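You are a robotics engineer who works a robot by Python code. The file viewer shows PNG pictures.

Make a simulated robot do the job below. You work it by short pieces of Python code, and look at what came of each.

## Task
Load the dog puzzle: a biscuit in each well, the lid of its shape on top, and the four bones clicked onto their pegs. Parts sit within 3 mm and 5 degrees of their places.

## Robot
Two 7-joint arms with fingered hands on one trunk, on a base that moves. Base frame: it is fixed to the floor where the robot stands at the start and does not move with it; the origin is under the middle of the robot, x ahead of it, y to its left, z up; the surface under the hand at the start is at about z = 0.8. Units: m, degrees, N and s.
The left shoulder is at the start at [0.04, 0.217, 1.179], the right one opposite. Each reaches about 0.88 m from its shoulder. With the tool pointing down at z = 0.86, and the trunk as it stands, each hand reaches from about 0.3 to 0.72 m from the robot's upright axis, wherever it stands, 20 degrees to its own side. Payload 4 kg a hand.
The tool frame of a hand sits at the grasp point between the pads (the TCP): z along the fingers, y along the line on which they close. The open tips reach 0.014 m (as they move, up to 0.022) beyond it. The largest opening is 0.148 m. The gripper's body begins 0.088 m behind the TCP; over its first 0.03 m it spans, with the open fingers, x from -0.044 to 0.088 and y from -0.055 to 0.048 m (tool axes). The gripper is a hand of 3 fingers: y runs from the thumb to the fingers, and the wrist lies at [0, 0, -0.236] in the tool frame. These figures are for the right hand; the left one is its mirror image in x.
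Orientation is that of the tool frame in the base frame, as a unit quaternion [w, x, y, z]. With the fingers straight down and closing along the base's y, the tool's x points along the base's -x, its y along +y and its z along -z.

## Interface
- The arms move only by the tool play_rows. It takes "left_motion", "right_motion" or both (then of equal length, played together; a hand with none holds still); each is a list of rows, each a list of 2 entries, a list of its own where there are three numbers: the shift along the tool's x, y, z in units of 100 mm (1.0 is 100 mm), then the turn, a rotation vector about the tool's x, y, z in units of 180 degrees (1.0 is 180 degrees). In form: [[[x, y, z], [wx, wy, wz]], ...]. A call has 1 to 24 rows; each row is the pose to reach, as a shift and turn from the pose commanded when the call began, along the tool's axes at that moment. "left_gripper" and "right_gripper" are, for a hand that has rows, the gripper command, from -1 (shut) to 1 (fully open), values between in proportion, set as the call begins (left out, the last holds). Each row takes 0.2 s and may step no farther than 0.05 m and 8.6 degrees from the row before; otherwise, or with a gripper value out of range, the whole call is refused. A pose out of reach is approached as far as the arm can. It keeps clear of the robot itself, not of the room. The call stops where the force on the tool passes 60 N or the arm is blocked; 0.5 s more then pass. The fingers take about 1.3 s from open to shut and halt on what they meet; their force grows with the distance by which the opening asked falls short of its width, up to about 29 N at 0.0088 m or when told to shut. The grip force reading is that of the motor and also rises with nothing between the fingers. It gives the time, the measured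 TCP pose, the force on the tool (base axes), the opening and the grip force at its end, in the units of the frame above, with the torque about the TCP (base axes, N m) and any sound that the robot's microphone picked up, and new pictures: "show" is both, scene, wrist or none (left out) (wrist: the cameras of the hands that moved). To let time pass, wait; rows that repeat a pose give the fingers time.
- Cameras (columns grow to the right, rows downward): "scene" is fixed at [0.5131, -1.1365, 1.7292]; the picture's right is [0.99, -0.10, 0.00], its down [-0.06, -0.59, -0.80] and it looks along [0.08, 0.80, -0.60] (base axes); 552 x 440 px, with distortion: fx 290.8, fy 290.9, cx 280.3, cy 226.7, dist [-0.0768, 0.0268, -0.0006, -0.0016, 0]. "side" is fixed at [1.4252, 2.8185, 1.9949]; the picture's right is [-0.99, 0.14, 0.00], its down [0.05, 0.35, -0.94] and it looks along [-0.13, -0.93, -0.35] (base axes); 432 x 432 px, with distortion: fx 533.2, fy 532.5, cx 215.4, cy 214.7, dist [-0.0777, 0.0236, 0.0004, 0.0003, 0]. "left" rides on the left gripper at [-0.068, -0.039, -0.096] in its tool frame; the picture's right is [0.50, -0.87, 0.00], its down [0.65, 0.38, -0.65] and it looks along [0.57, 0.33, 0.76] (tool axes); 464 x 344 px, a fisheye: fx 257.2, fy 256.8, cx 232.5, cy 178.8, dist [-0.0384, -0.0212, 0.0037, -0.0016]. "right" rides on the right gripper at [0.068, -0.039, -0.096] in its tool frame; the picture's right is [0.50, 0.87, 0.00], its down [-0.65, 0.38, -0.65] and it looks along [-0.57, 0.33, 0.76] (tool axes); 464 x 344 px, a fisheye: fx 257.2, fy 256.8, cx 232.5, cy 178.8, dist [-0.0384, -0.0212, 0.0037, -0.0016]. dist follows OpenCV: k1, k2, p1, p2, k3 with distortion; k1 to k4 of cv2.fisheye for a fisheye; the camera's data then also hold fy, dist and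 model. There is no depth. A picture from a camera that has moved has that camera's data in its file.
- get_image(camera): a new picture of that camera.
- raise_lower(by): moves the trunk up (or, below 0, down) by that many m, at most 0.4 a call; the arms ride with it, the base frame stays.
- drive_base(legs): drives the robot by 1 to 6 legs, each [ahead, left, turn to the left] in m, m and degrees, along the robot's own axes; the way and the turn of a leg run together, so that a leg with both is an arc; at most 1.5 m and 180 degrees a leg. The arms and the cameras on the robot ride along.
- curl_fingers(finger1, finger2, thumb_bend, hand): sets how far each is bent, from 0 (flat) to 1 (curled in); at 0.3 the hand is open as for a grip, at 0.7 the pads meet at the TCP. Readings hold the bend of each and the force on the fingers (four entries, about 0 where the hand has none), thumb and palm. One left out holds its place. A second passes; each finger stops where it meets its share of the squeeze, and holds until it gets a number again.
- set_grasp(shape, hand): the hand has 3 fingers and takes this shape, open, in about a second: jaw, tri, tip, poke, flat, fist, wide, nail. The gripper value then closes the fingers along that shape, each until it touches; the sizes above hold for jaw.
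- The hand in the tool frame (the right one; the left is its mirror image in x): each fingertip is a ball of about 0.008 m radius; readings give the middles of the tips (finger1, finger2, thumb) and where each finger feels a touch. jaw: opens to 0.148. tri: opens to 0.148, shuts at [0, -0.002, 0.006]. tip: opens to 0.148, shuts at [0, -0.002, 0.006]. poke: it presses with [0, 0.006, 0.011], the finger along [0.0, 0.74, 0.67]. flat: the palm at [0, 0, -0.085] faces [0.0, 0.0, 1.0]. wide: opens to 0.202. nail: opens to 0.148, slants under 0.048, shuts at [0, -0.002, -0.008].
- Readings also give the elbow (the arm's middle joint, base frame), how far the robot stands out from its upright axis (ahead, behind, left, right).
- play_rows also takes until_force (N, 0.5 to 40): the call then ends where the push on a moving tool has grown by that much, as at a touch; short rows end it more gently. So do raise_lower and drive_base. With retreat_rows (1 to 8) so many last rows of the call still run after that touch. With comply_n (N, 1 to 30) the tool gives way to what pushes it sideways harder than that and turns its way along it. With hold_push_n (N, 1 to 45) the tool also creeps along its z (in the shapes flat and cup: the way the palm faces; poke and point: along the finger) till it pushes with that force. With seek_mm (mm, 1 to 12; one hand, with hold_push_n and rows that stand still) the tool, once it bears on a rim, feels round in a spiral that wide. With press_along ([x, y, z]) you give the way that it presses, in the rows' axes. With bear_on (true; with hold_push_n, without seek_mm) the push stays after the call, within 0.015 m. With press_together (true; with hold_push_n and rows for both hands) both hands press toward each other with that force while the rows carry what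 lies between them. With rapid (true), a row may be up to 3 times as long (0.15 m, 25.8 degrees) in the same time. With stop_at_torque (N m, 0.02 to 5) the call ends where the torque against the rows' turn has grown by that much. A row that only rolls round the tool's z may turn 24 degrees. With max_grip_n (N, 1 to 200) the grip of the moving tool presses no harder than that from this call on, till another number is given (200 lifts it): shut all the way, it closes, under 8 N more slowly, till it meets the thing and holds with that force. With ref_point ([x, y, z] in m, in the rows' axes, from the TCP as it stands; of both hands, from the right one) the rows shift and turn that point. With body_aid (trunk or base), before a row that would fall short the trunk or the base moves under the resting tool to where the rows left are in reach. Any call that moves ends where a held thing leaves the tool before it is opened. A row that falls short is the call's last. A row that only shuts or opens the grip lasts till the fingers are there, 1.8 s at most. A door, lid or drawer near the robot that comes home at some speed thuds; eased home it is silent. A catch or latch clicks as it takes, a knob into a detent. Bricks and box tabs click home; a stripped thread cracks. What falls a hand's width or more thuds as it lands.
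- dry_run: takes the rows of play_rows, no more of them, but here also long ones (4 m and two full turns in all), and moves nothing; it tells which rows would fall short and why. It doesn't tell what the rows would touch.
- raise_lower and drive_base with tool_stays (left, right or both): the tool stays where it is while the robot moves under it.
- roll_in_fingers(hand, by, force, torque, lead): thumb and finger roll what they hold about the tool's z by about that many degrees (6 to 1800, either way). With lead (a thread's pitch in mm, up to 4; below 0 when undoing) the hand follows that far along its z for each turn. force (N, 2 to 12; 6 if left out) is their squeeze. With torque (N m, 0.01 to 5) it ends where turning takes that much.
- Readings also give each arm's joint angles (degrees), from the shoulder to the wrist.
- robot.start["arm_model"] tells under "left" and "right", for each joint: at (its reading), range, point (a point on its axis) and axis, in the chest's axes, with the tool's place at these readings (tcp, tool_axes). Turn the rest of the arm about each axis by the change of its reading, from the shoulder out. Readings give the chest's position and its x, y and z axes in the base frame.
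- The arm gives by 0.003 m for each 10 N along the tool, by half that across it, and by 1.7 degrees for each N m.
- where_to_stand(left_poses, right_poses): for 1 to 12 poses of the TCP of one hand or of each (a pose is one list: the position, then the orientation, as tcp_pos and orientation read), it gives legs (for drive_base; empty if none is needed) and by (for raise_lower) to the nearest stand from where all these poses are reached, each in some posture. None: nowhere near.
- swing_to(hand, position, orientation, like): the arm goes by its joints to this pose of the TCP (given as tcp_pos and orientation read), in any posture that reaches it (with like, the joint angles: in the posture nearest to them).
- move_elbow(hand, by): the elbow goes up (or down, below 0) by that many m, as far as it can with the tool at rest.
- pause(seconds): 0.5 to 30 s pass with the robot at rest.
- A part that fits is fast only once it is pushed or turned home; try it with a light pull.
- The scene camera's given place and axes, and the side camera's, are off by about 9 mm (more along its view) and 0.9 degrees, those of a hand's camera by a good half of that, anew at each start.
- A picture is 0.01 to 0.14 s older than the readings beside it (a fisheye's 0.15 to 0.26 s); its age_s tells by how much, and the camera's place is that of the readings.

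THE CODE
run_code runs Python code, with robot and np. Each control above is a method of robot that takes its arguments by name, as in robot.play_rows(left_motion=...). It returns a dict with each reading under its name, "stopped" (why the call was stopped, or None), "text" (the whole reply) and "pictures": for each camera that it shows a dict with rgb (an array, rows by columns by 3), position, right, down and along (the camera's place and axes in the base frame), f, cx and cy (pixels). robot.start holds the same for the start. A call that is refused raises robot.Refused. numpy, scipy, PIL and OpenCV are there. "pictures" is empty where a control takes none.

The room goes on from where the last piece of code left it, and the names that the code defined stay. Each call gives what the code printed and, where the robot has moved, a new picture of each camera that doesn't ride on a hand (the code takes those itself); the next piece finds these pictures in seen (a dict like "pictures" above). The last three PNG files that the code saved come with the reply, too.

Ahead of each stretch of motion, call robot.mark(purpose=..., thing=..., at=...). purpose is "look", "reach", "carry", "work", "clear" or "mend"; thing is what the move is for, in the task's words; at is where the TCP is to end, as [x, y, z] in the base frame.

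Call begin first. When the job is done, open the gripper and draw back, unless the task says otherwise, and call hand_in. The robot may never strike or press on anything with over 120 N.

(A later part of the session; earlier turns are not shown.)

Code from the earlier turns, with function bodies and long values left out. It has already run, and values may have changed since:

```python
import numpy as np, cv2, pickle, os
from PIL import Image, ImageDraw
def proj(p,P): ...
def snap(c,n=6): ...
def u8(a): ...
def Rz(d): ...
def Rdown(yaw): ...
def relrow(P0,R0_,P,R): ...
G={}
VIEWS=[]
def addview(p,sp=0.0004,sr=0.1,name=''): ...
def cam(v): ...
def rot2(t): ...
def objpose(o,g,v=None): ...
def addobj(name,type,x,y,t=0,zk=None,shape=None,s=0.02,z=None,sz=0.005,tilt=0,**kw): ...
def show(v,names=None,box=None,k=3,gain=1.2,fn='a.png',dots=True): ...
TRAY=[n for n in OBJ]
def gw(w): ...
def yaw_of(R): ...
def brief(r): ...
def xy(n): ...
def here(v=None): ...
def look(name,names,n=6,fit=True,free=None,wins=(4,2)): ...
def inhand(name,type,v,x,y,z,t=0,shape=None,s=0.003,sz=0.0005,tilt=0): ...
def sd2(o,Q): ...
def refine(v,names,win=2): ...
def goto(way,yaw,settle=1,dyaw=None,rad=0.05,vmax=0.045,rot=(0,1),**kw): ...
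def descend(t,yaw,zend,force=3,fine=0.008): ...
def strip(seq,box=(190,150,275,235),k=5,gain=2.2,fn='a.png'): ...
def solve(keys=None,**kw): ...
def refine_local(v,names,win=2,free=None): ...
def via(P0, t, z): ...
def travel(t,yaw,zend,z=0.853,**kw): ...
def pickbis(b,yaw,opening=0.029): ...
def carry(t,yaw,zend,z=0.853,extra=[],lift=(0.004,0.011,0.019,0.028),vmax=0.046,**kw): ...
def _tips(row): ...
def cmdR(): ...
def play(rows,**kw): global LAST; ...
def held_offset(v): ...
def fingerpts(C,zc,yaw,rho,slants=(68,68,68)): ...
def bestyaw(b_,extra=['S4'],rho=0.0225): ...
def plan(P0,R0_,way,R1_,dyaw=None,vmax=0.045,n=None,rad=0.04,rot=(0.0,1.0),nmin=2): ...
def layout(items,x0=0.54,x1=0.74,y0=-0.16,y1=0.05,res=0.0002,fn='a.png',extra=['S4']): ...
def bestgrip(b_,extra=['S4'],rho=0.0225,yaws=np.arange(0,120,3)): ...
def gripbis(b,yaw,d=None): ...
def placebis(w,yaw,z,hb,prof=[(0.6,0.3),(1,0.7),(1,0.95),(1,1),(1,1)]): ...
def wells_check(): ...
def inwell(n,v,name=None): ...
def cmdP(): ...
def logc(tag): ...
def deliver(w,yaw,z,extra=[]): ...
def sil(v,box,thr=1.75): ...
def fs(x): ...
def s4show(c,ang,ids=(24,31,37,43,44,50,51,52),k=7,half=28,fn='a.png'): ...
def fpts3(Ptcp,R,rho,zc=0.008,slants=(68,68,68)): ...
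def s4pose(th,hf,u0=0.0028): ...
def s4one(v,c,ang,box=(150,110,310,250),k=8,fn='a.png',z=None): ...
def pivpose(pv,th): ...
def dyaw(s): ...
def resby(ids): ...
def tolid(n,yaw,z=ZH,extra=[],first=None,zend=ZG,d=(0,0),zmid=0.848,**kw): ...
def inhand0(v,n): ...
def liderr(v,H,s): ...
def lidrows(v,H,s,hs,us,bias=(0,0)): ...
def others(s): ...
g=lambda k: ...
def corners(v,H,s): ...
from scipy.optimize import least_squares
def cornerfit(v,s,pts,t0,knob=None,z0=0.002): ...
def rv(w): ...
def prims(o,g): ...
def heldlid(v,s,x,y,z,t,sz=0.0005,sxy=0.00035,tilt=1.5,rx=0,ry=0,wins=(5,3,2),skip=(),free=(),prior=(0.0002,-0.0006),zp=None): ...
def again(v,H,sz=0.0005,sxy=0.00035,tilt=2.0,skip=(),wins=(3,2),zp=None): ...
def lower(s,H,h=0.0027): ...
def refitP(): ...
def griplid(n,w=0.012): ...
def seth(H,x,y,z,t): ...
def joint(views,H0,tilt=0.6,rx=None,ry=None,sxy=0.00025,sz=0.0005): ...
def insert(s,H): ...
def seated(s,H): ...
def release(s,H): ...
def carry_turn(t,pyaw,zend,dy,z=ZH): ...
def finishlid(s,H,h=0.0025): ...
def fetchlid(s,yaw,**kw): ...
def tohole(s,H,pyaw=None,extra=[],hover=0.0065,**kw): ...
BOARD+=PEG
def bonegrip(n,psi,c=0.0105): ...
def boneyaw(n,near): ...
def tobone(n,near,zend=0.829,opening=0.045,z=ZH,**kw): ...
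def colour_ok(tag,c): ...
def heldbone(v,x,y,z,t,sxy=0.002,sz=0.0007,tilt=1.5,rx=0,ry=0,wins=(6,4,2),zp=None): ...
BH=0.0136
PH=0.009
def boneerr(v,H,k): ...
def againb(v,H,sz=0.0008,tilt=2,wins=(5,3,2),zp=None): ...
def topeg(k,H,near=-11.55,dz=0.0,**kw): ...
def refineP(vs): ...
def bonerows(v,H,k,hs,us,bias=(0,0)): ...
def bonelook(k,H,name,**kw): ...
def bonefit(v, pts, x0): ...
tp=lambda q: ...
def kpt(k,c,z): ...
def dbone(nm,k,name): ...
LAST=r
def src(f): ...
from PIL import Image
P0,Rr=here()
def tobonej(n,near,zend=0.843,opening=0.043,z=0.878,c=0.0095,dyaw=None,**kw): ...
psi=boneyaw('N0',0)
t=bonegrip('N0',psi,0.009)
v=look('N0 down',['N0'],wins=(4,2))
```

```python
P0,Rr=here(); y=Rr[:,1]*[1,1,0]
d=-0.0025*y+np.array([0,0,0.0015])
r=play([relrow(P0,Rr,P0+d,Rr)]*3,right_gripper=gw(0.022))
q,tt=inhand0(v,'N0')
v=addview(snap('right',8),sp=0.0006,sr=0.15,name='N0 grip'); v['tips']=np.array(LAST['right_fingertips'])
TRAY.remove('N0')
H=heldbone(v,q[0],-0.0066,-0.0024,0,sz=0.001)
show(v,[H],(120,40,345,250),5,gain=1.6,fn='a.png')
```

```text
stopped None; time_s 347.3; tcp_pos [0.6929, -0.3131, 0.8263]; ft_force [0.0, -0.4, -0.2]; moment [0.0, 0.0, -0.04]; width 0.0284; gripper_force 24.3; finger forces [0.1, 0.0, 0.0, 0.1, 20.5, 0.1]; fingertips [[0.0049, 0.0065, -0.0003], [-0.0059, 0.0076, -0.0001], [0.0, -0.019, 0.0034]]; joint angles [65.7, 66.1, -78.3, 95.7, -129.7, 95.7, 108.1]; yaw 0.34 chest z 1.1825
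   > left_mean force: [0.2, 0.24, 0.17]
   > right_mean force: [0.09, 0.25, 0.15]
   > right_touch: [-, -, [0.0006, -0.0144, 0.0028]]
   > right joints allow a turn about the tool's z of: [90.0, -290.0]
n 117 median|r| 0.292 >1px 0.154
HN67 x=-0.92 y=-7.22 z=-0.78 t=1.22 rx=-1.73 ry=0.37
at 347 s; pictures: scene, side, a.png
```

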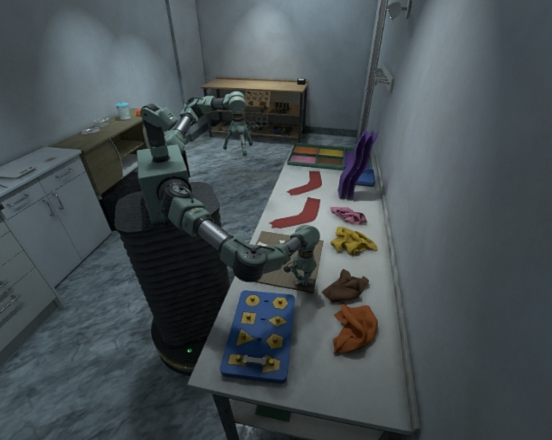

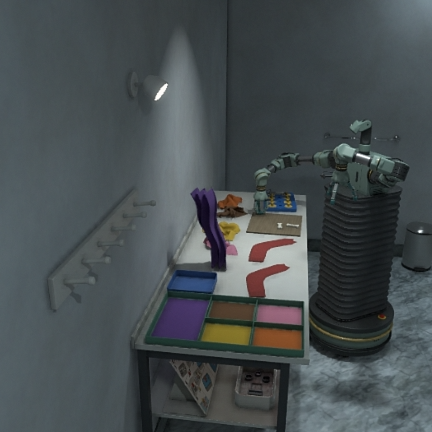

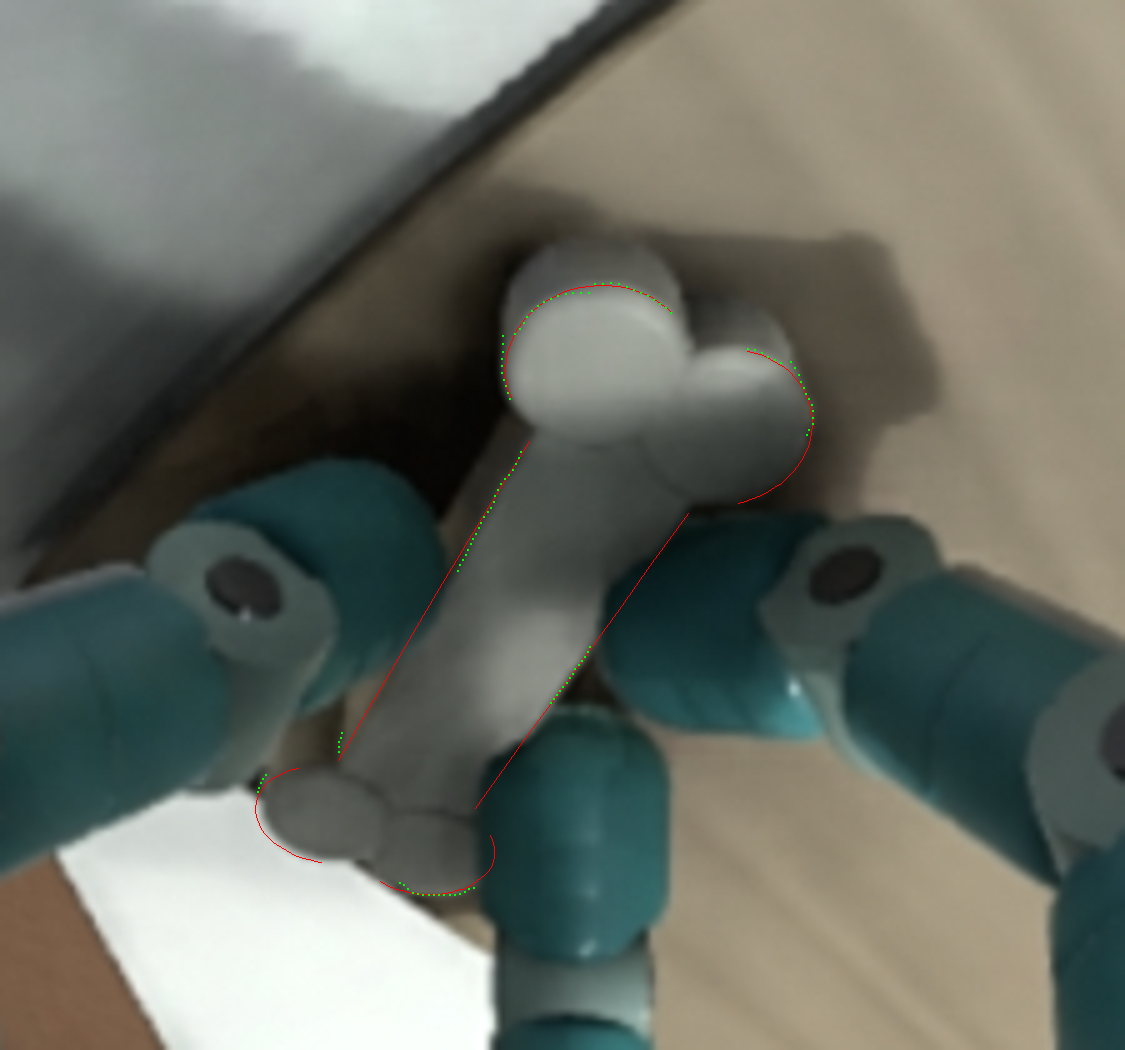

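```python
def topegj(k,H,near=-11.55,dyaw=None,**kw):
    g=lambda q:G[H+'.'+q]; y0=yaw_of(here()[1]); pyaw=near-np.degrees(g('t'))
    t=xy(k)-rot2(np.radians(pyaw))@np.array([g('x'),g('y')]); zend=G['z_board']+PH+0.0045+BH-g('z')
    robot.mark(purpose='carry',thing='bone',at=[float(t[0]),float(t[1]),0.843])
    r=carry(t,pyaw,zend,z=0.878,dyaw=(pyaw-y0+180)%360-180 if dyaw is None else dyaw,vmax=0.047,**kw)
    v=look(k+' hover',[b for b in BOARD if b!=k],wins=(6,4,2),n=10); logc('hover')
    H=againb(v,H,sz=0.001,zp=g('z')); boneerr(v,H,k)
    show(v,[H,k],(120,40,345,250),5,gain=1.6,fn='a.png'); show(v,None,None,3,gain=1.3,fn='b.png'); return H
print(BOARD)
H=topegj('K2',H)
```

```text
['Pcir', 'Ppen', 'Ptri', 'Pdia', 'Ptra', 'Prec', 'Psqu', 'K0', 'K1', 'K2', 'K3', 'Phex']
stopped stopped in row 16 (right hand): the held thing left the tool; the commanded pose is now the measured one; time_s 350.9; tcp_pos [0.5033, -0.5679, 0.8609]; ft_force [-0.2, 1.4, 1.0]; moment [0.01, 0.02, 0.02]; width 0.0227; gripper_force 0.1; finger forces [0.6, 1.5, 0.1, 0.1, 0.0, 0.0]; fingertips [[0.0173, 0.0103, 0.0061], [-0.0155, 0.0102, 0.0056], [0.0003, -0.0196, 0.0064]]; joint angles [63.8, 109.9, -91.2, 107.2, -109.4, 73.5, 96.8]; yaw -12.52 chest z 1.184
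   > right_touch: [[0.0173, 0.0052, 0.0151], [-0.0175, 0.0053, 0.0142], -]
   > right joints allow a turn about the tool's z of: [80.0, -270.0]
   > stopped in row 16 (right hand): the held thing left the tool; the commanded pose is now the measured one
n 988 median|r| 0.229 >1px 0.012
hover actual - commanded mm [-0.8  0.8 -0.9] reading - commanded [-1.3 -1.1 -1.1]
n 31 median|r| 0.617 >1px 0.29
HN68 x=-3.60 y=-6.71 z=-2.83 t=-4.13 rx=-4.25 ry=-3.73
bone error along/across mm [-0.53  1.13] deg -5.04 bottom over board 16.7 lean along/across [-3.8  4.2]
at 351 s; pictures: scene, side, a.png, b.png
```

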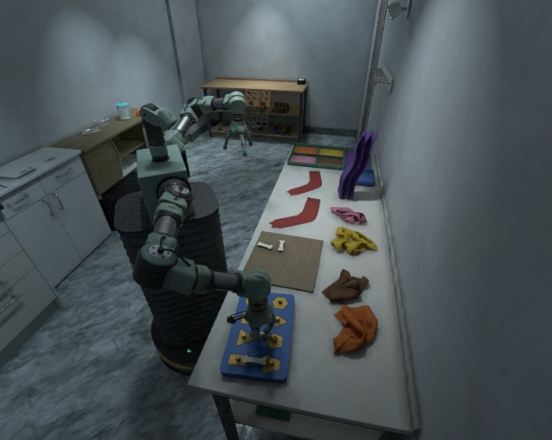

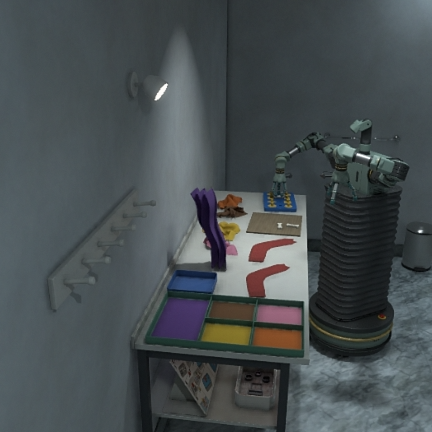

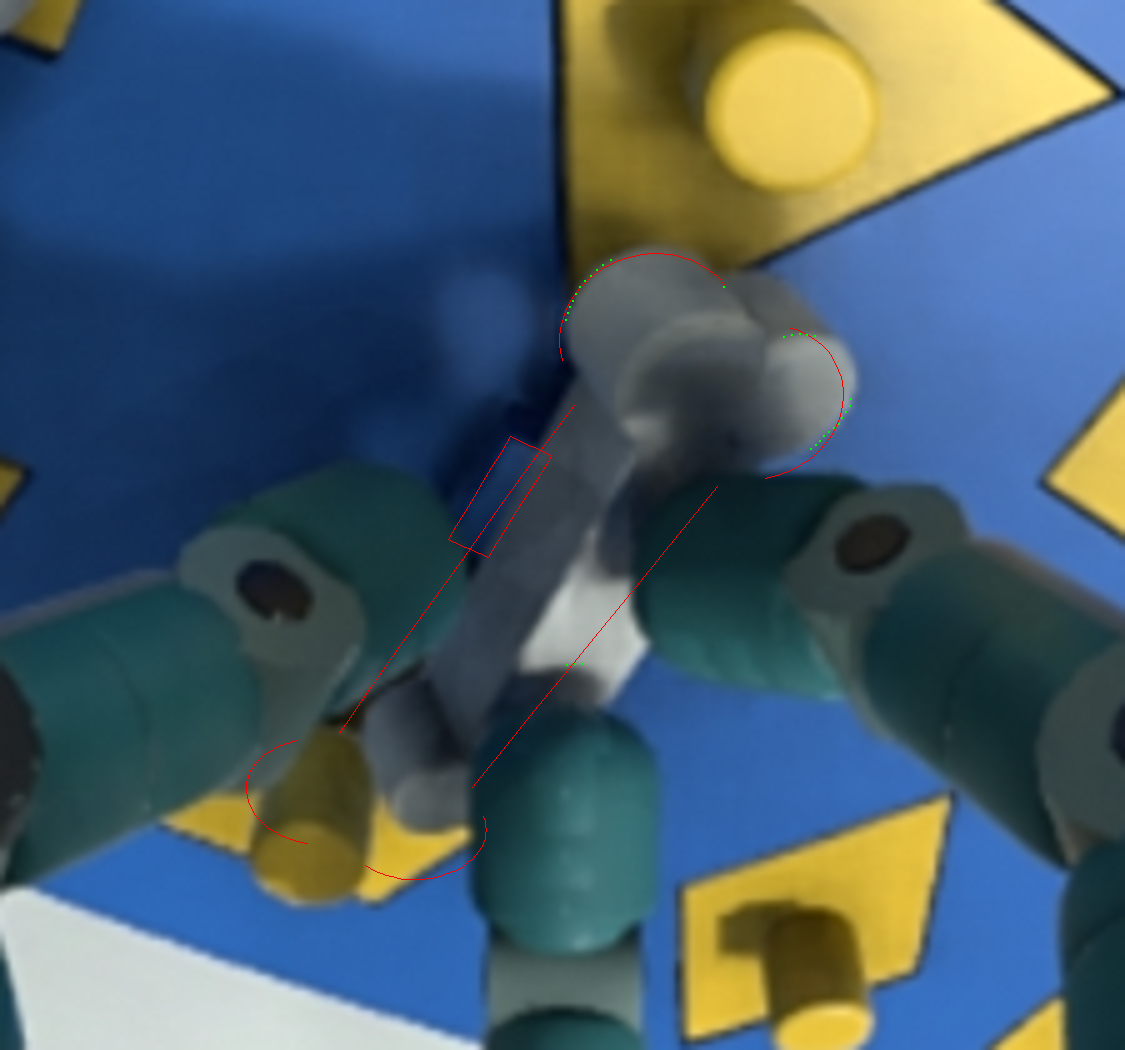

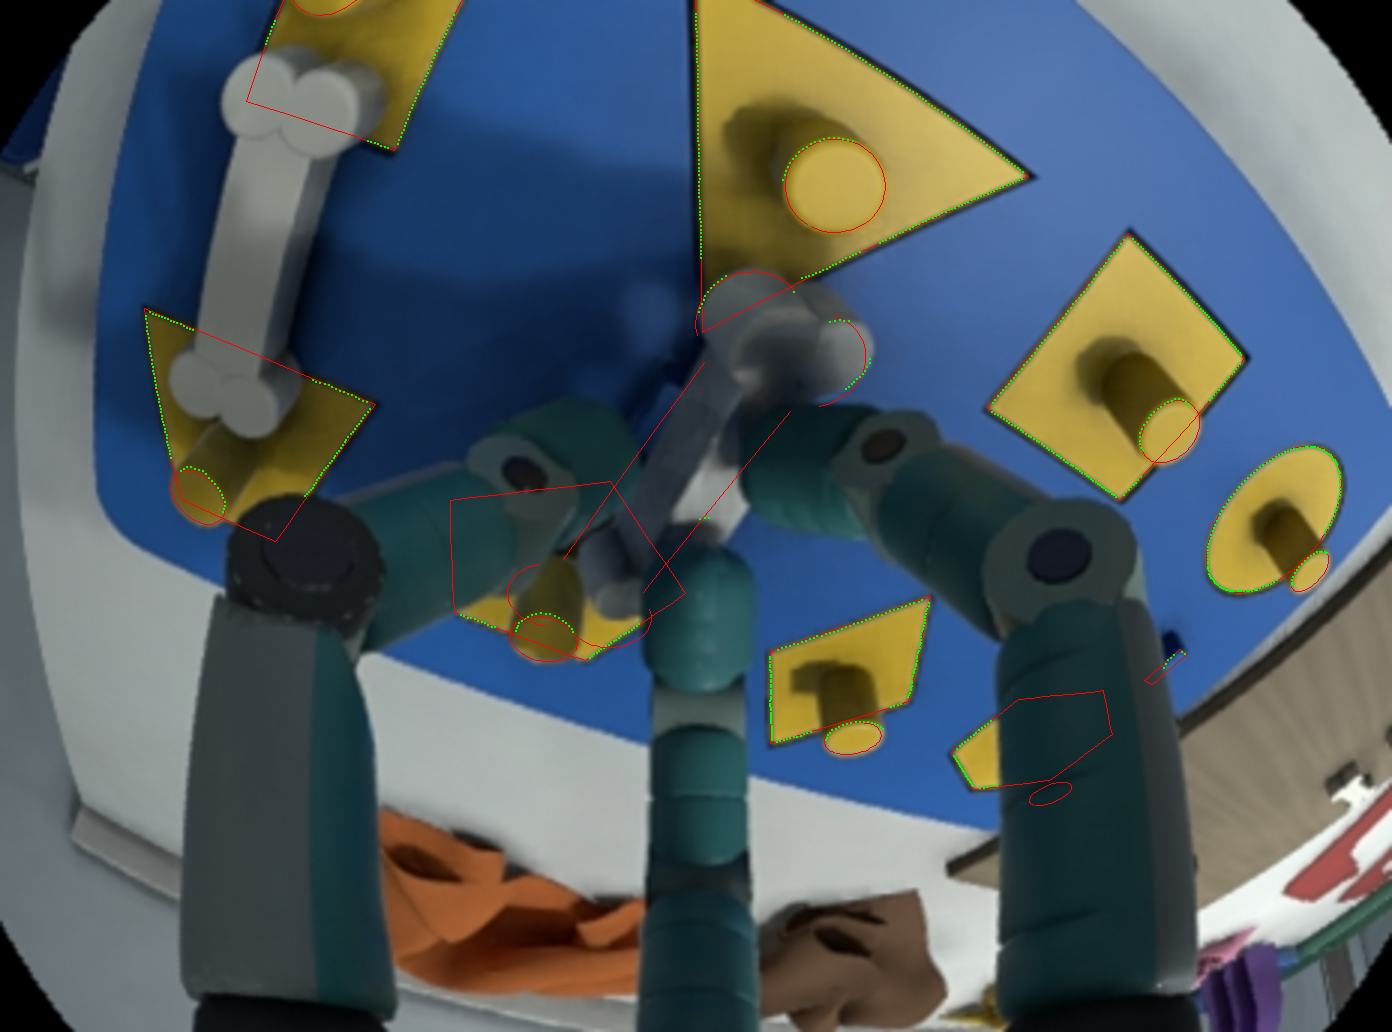

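```python
v=VIEWS[-1]; print(here()[0],yaw_of(here()[1]),xy('K2'))
show(v,[],(170,70,320,220),8,gain=2.0,fn='a.png')
def big(camn,box,k,fn,n=10,gain=1.5):
    p=snap(camn,n); Image.fromarray(u8(p['rgb']*gain)).crop(box).resize(((box[2]-box[0])*k,(box[3]-box[1])*k),Image.BICUBIC).save(fn); return p
ps=big('scene',(215,300,305,385),12,'b.png')
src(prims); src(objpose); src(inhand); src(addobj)
```

```text
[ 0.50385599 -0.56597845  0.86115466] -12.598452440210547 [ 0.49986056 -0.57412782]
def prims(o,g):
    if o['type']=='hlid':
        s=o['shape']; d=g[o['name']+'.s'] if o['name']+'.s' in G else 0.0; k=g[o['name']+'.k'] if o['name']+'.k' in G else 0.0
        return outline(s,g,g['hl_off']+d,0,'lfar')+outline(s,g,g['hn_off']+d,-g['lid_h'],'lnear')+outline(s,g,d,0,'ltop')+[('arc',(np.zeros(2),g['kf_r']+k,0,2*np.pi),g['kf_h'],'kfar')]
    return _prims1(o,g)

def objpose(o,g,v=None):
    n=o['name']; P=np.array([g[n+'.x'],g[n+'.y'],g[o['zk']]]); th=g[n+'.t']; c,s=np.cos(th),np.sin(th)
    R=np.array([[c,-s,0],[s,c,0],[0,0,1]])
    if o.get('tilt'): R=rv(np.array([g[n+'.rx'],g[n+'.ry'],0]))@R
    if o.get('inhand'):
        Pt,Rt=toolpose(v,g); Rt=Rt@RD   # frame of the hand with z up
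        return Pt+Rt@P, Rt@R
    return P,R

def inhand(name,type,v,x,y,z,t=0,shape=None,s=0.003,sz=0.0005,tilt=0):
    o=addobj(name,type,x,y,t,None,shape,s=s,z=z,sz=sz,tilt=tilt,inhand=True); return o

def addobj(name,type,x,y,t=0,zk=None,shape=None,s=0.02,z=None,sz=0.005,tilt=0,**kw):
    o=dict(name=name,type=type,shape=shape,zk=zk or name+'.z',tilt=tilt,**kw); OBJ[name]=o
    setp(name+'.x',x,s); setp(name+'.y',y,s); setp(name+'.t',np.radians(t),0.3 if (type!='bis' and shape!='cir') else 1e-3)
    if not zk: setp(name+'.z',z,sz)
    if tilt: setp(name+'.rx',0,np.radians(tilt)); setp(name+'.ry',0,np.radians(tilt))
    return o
at 351 s; pictures: a.png, b.png
```

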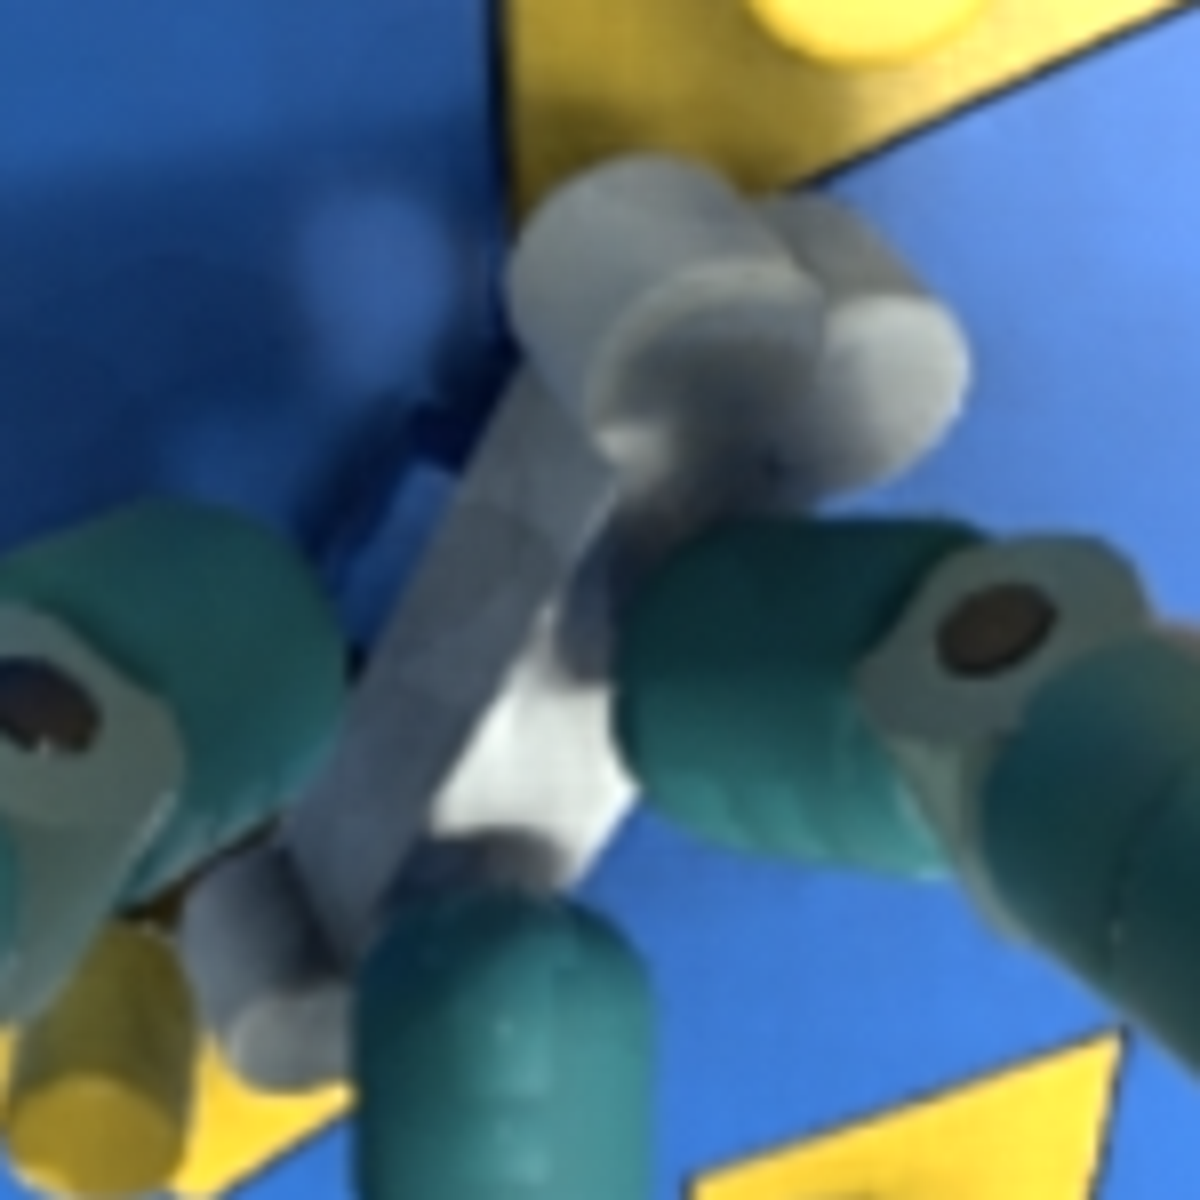

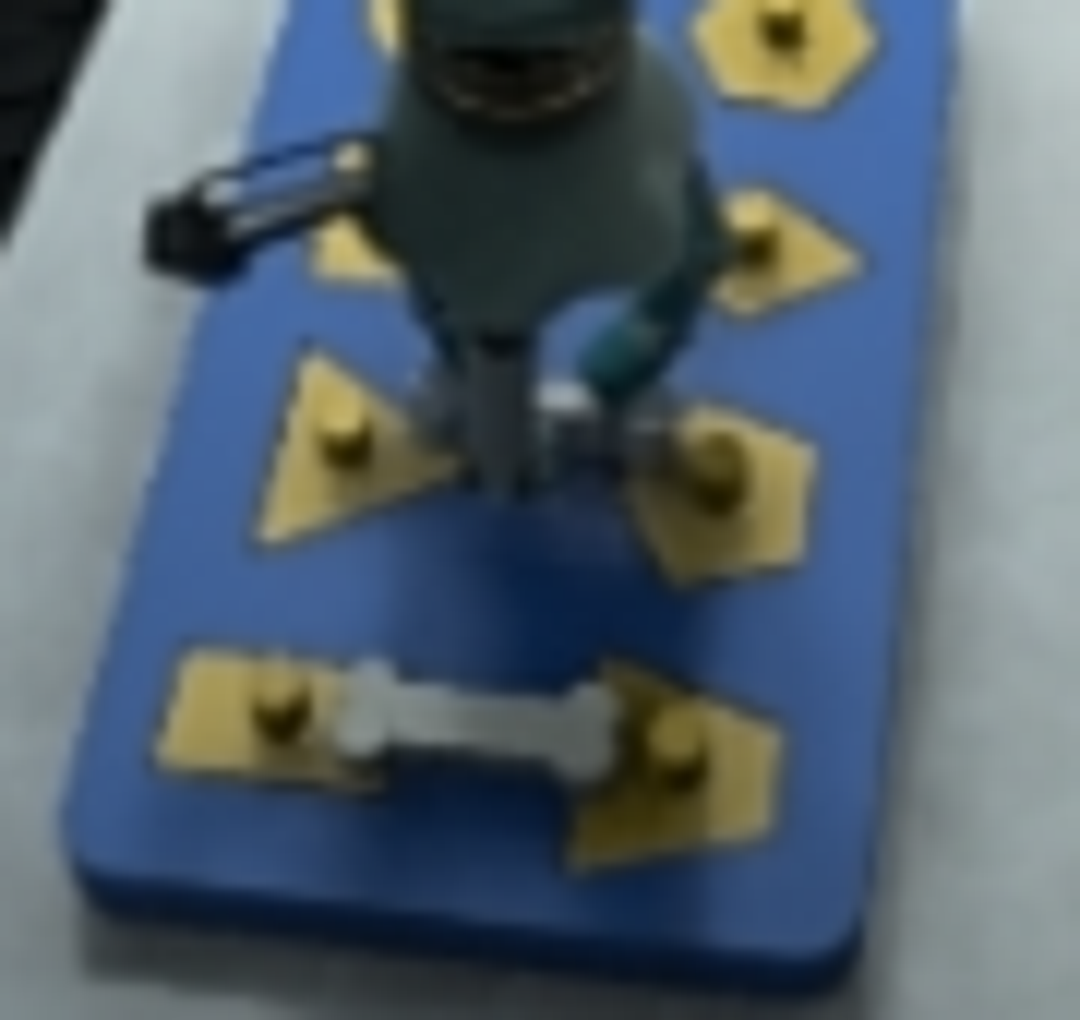

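```python
def bonewire(hs=0.0):
    a,b,r,w=G['bone_a'],G['bone_b'],G['bone_r'],G['bone_w']; th=np.linspace(0,2*np.pi,90); W={}
    for sx in (-1,1):
        for sy in (-1,1):
            for nm,z in (('t',0),('b',-BH)): W[(sx,sy,nm)]=np.c_[sx*a+r*np.cos(th),sy*b+r*np.sin(th),np.full(90,z)]
    for sy in (-1,1):
        for nm,z in (('t',-hs),('b',-BH)): W[(0,sy,nm)]=np.c_[np.linspace(-0.025,0.025,90),np.full(90,sy*w),np.full(90,z)]
    return W
def segd(pts,C):
    A,B=C[:-1],C[1:]; D=B-A; out=[]
    for q in pts:
        t=np.clip(((q-A)*D).sum(1)/(D*D).sum(1),0,1); E=q-(A+t[:,None]*D); i=np.argmin((E*E).sum(1)); out.append((D[i,0]*E[i,1]-D[i,1]*E[i,0])/np.linalg.norm(D[i]))
    return np.array(out)
BRm=Rz(-11.55)
def wirepose(x,k): return np.r_[xy(k),G['z_board']]+BRm@x[:3], BRm@Rz(np.degrees(x[3]))@rv([0,x[5],0])@rv([x[4],0,0])
def wirefit(v,obs,box,kk,x0,k):
    p=cam(v)
    def f(x):
        P,R=wirepose(x,k); W=bonewire(x[6]); o=[]
        for key,pts in obs.items(): o.append(segd((np.array(pts)+0.5)/kk-0.5+box[:2],proj(p,W[key]@R.T+P)))
        return np.r_[np.concatenate(o),(x[6]-0.0005)/0.002]
    so=least_squares(f,x0,x_scale=[1e-3]*3+[.02]*3+[1e-3],loss='soft_l1'); x=so.x
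    print('top centre (along,across,up) mm',(x[:3]*1000).round(1),'yaw,roll,pitch',np.degrees(x[3:6]).round(1),'hs',round(x[6]*1000,1),'rms',so.fun.std().round(2)); return x
def wireshow(v,x,k,box,kk,fn='a.png',gain=2.0):
    im=show(v,[k],box,kk,gain=gain,fn=None,dots=False); d=ImageDraw.Draw(im); P,R=wirepose(x,k)
    for key,Q in bonewire(x[6]).items():
        uv=(proj(cam(v),Q@R.T+P)-np.array(box[:2])+0.5)*kk-0.5; d.line([tuple(u) for u in uv],fill=(0,255,0) if key[2]=='t' else (255,255,0))
    im.save(fn)
obs={(-1,-1,'t'):[(590,410),(610,335),(660,282),(740,260),(800,280),(825,320),(600,450)],
(-1,-1,'b'):[(505,280),(520,225),(580,172),(650,155),(710,172),(515,335)],
(-1,1,'t'):[(850,305),(900,295),(950,320),(970,370),(950,430),(880,485)],
(-1,1,'b'):[(790,195),(830,195)],
(1,-1,'t'):[(230,1045),(245,1010),(290,990),(250,1080),(300,1092),(340,1085)],
(1,-1,'b'):[(182,920),(195,875),(240,848)],
(0,-1,'b'):[(520,370),(440,520),(350,690),(285,835)],
(0,-1,'t'):[(620,475),(545,600),(435,800),(385,900)],
(0,1,'t'):[(640,800),(575,885)]}
box=np.array([170,70,320,220])
x=wirefit(v,obs,box,8,np.array([0,0.012,0.017,0,-0.4,0,0.0005]),'K2')
wireshow(v,x,'K2',tuple(box),8)
P,R=wirepose(x,'K2')
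for key,Q in bonewire(x[6]).items():
    Qb=(Q@R.T+P-np.r_[xy('K2'),G['z_board']])@BRm
    i=Qb[:,2].argmin(); print(key,'lowest',(Qb[i]*1000).round(1),'mid',(Qb.mean(0)*1000).round(1))
Pt,Rt=here(); print('tcp',((Pt-np.r_[xy('K2'),G['z_board']])@BRm*1000).round(1))
for tp in LAST['right_fingertips']: print('tip',((Pt+Rt@np.array(tp)-np.r_[xy('K2'),G['z_board']])@BRm*1000).round(1))
```

```text
top centre (along,across,up) mm [ 2.9 14.7 17.4] yaw,roll,pitch [  4.2 -22.8   0.3] hs -0.0 rms 0.59
(-1, -1, 't') lowest [-26.9  14.1  16.9] mid [-26.4   7.1  19.8]
(-1, -1, 'b') lowest [-26.6   8.9   4.3] mid [-26.1   1.8   7.3]
(-1, 1, 't') lowest [-27.7  25.   12.3] mid [-27.2  18.   15.3]
(-1, 1, 'b') lowest [-27.4  19.8  -0.3] mid [-26.9  12.7   2.7]
(1, -1, 't') lowest [32.7 18.5 16.6] mid [33.2 11.4 19.5]
(1, -1, 'b') lowest [33.  13.2  4. ] mid [33.5  6.2  7. ]
(1, 1, 't') lowest [31.9 29.4 12. ] mid [32.3 22.3 14.9]
(1, 1, 'b') lowest [32.2 24.1 -0.6] mid [32.7 17.1  2.4]
(0, -1, 't') lowest [28.4  9.3 20.3] mid [ 3.4  7.5 20.5]
(0, -1, 'b') lowest [28.7  4.   7.8] mid [3.7 2.2 7.9]
(0, 1, 't') lowest [27.3 23.8 14.3] mid [ 2.3 21.9 14.4]
(0, 1, 'b') lowest [27.6 18.5  1.7] mid [ 2.7 16.7  1.8]
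tcp [ 2.3  8.8 33.1]
tip [-14.8  19.4  26.9]
tip [18.  18.7 27.5]
tip [  1.6 -10.8  26.6]
at 351 s; pictures: a.png
```

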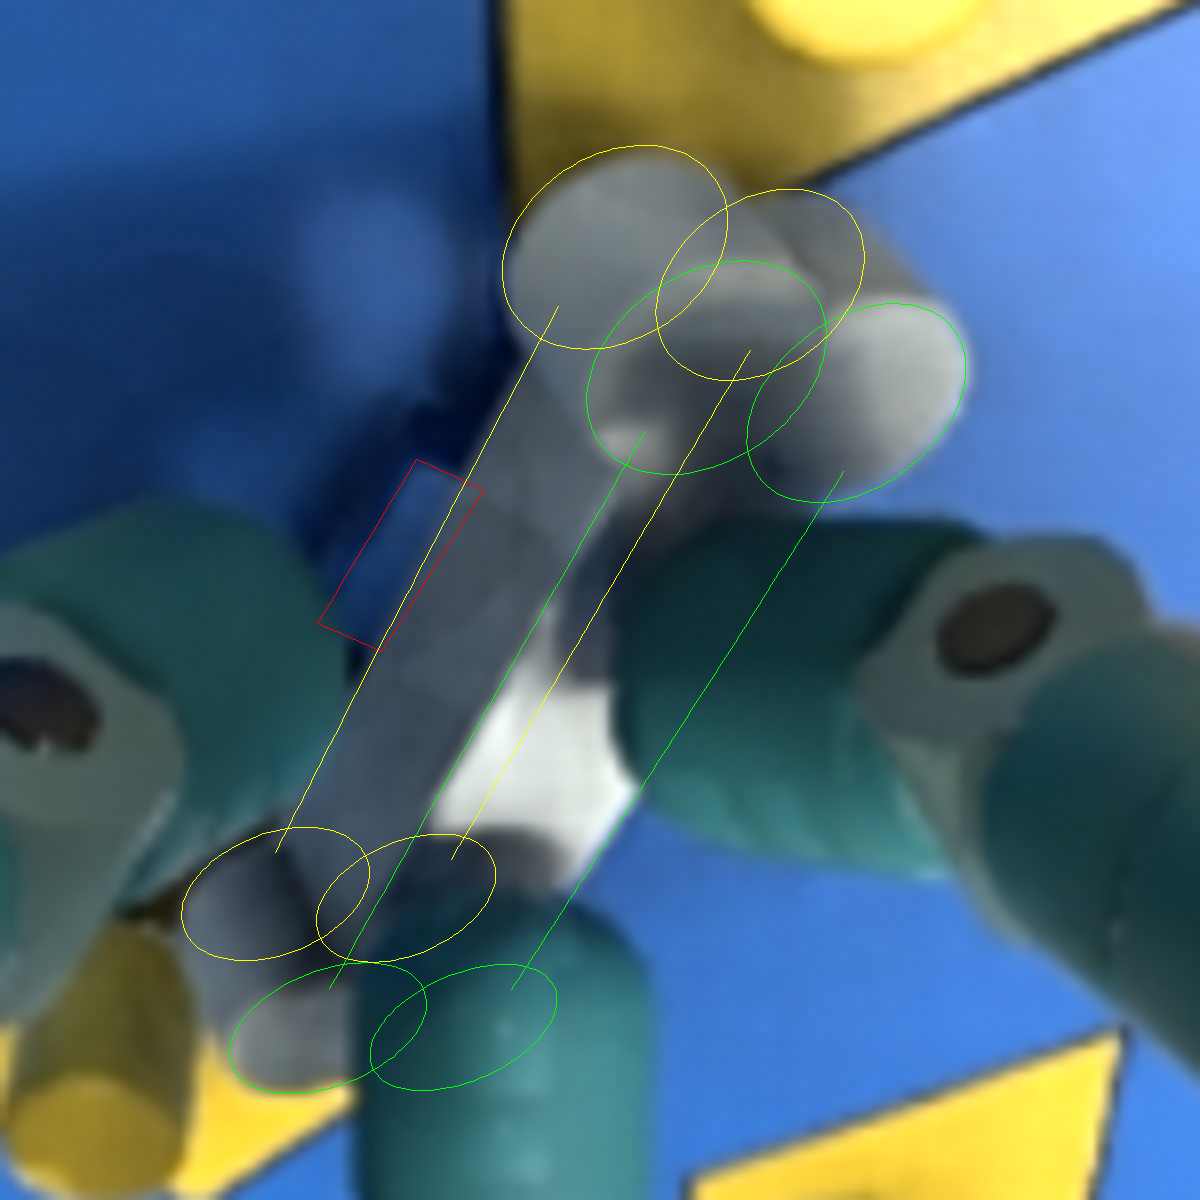

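```python
P0,Rr=here()
robot.mark(purpose='mend',thing='bone',at=[float(a) for a in P0+[0,0,0.012]])
r=play([relrow(P0,Rr,P0+[0,0,z],Rdown(-11.55)) for z in (0.004,0.009,0.012)])
r=robot.set_grasp(shape='nail',hand='right'); LAST=r; brief(r)
v=look('K2 mend open',[b for b in BOARD if b!='K2'],wins=(4,2),n=10); print(here()[0])
wireshow(v,x,'K2',(150,70,300,220),7)
```

```text
stopped None; time_s 351.9; tcp_pos [0.5046, -0.5671, 0.8728]; ft_force [-0.7, 0.1, -0.1]; moment [-0.02, -0.03, 0.03]; width 0.021; gripper_force 0.0; finger forces [0.0, 0.0, 0.1, 0.0, 0.0, 0.0]; fingertips [[0.0176, 0.0088, 0.0056], [-0.0168, 0.0089, 0.0054], [0.0003, -0.0196, 0.0064]]; joint angles [63.3, 110.7, -89.1, 107.7, -109.3, 75.5, 94.8]; yaw -11.48 chest z 1.1841
   > right joints allow a turn about the tool's z of: [80.0, -270.0]
stopped None; time_s 352.8; tcp_pos [0.5046, -0.5674, 0.8727]; ft_force [-0.2, 0.2, 1.3]; moment [0.0, 0.0, -0.04]; width 0.1404; gripper_force 0.1; finger forces [0.0, 0.0, 0.0, 0.0, 0.0, 0.1]; fingertips [[0.0698, 0.0403, 0.0066], [-0.0701, 0.0393, 0.0058], [0.0003, -0.0814, 0.0066]]; joint angles [63.3, 110.7, -89.1, 107.7, -109.3, 75.5, 94.8]; yaw -11.48 chest z 1.1841
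n 915 median|r| 0.273 >1px 0.024
[ 0.50405704 -0.56707349  0.87262166]
at 353 s; pictures: scene, side, a.png
```

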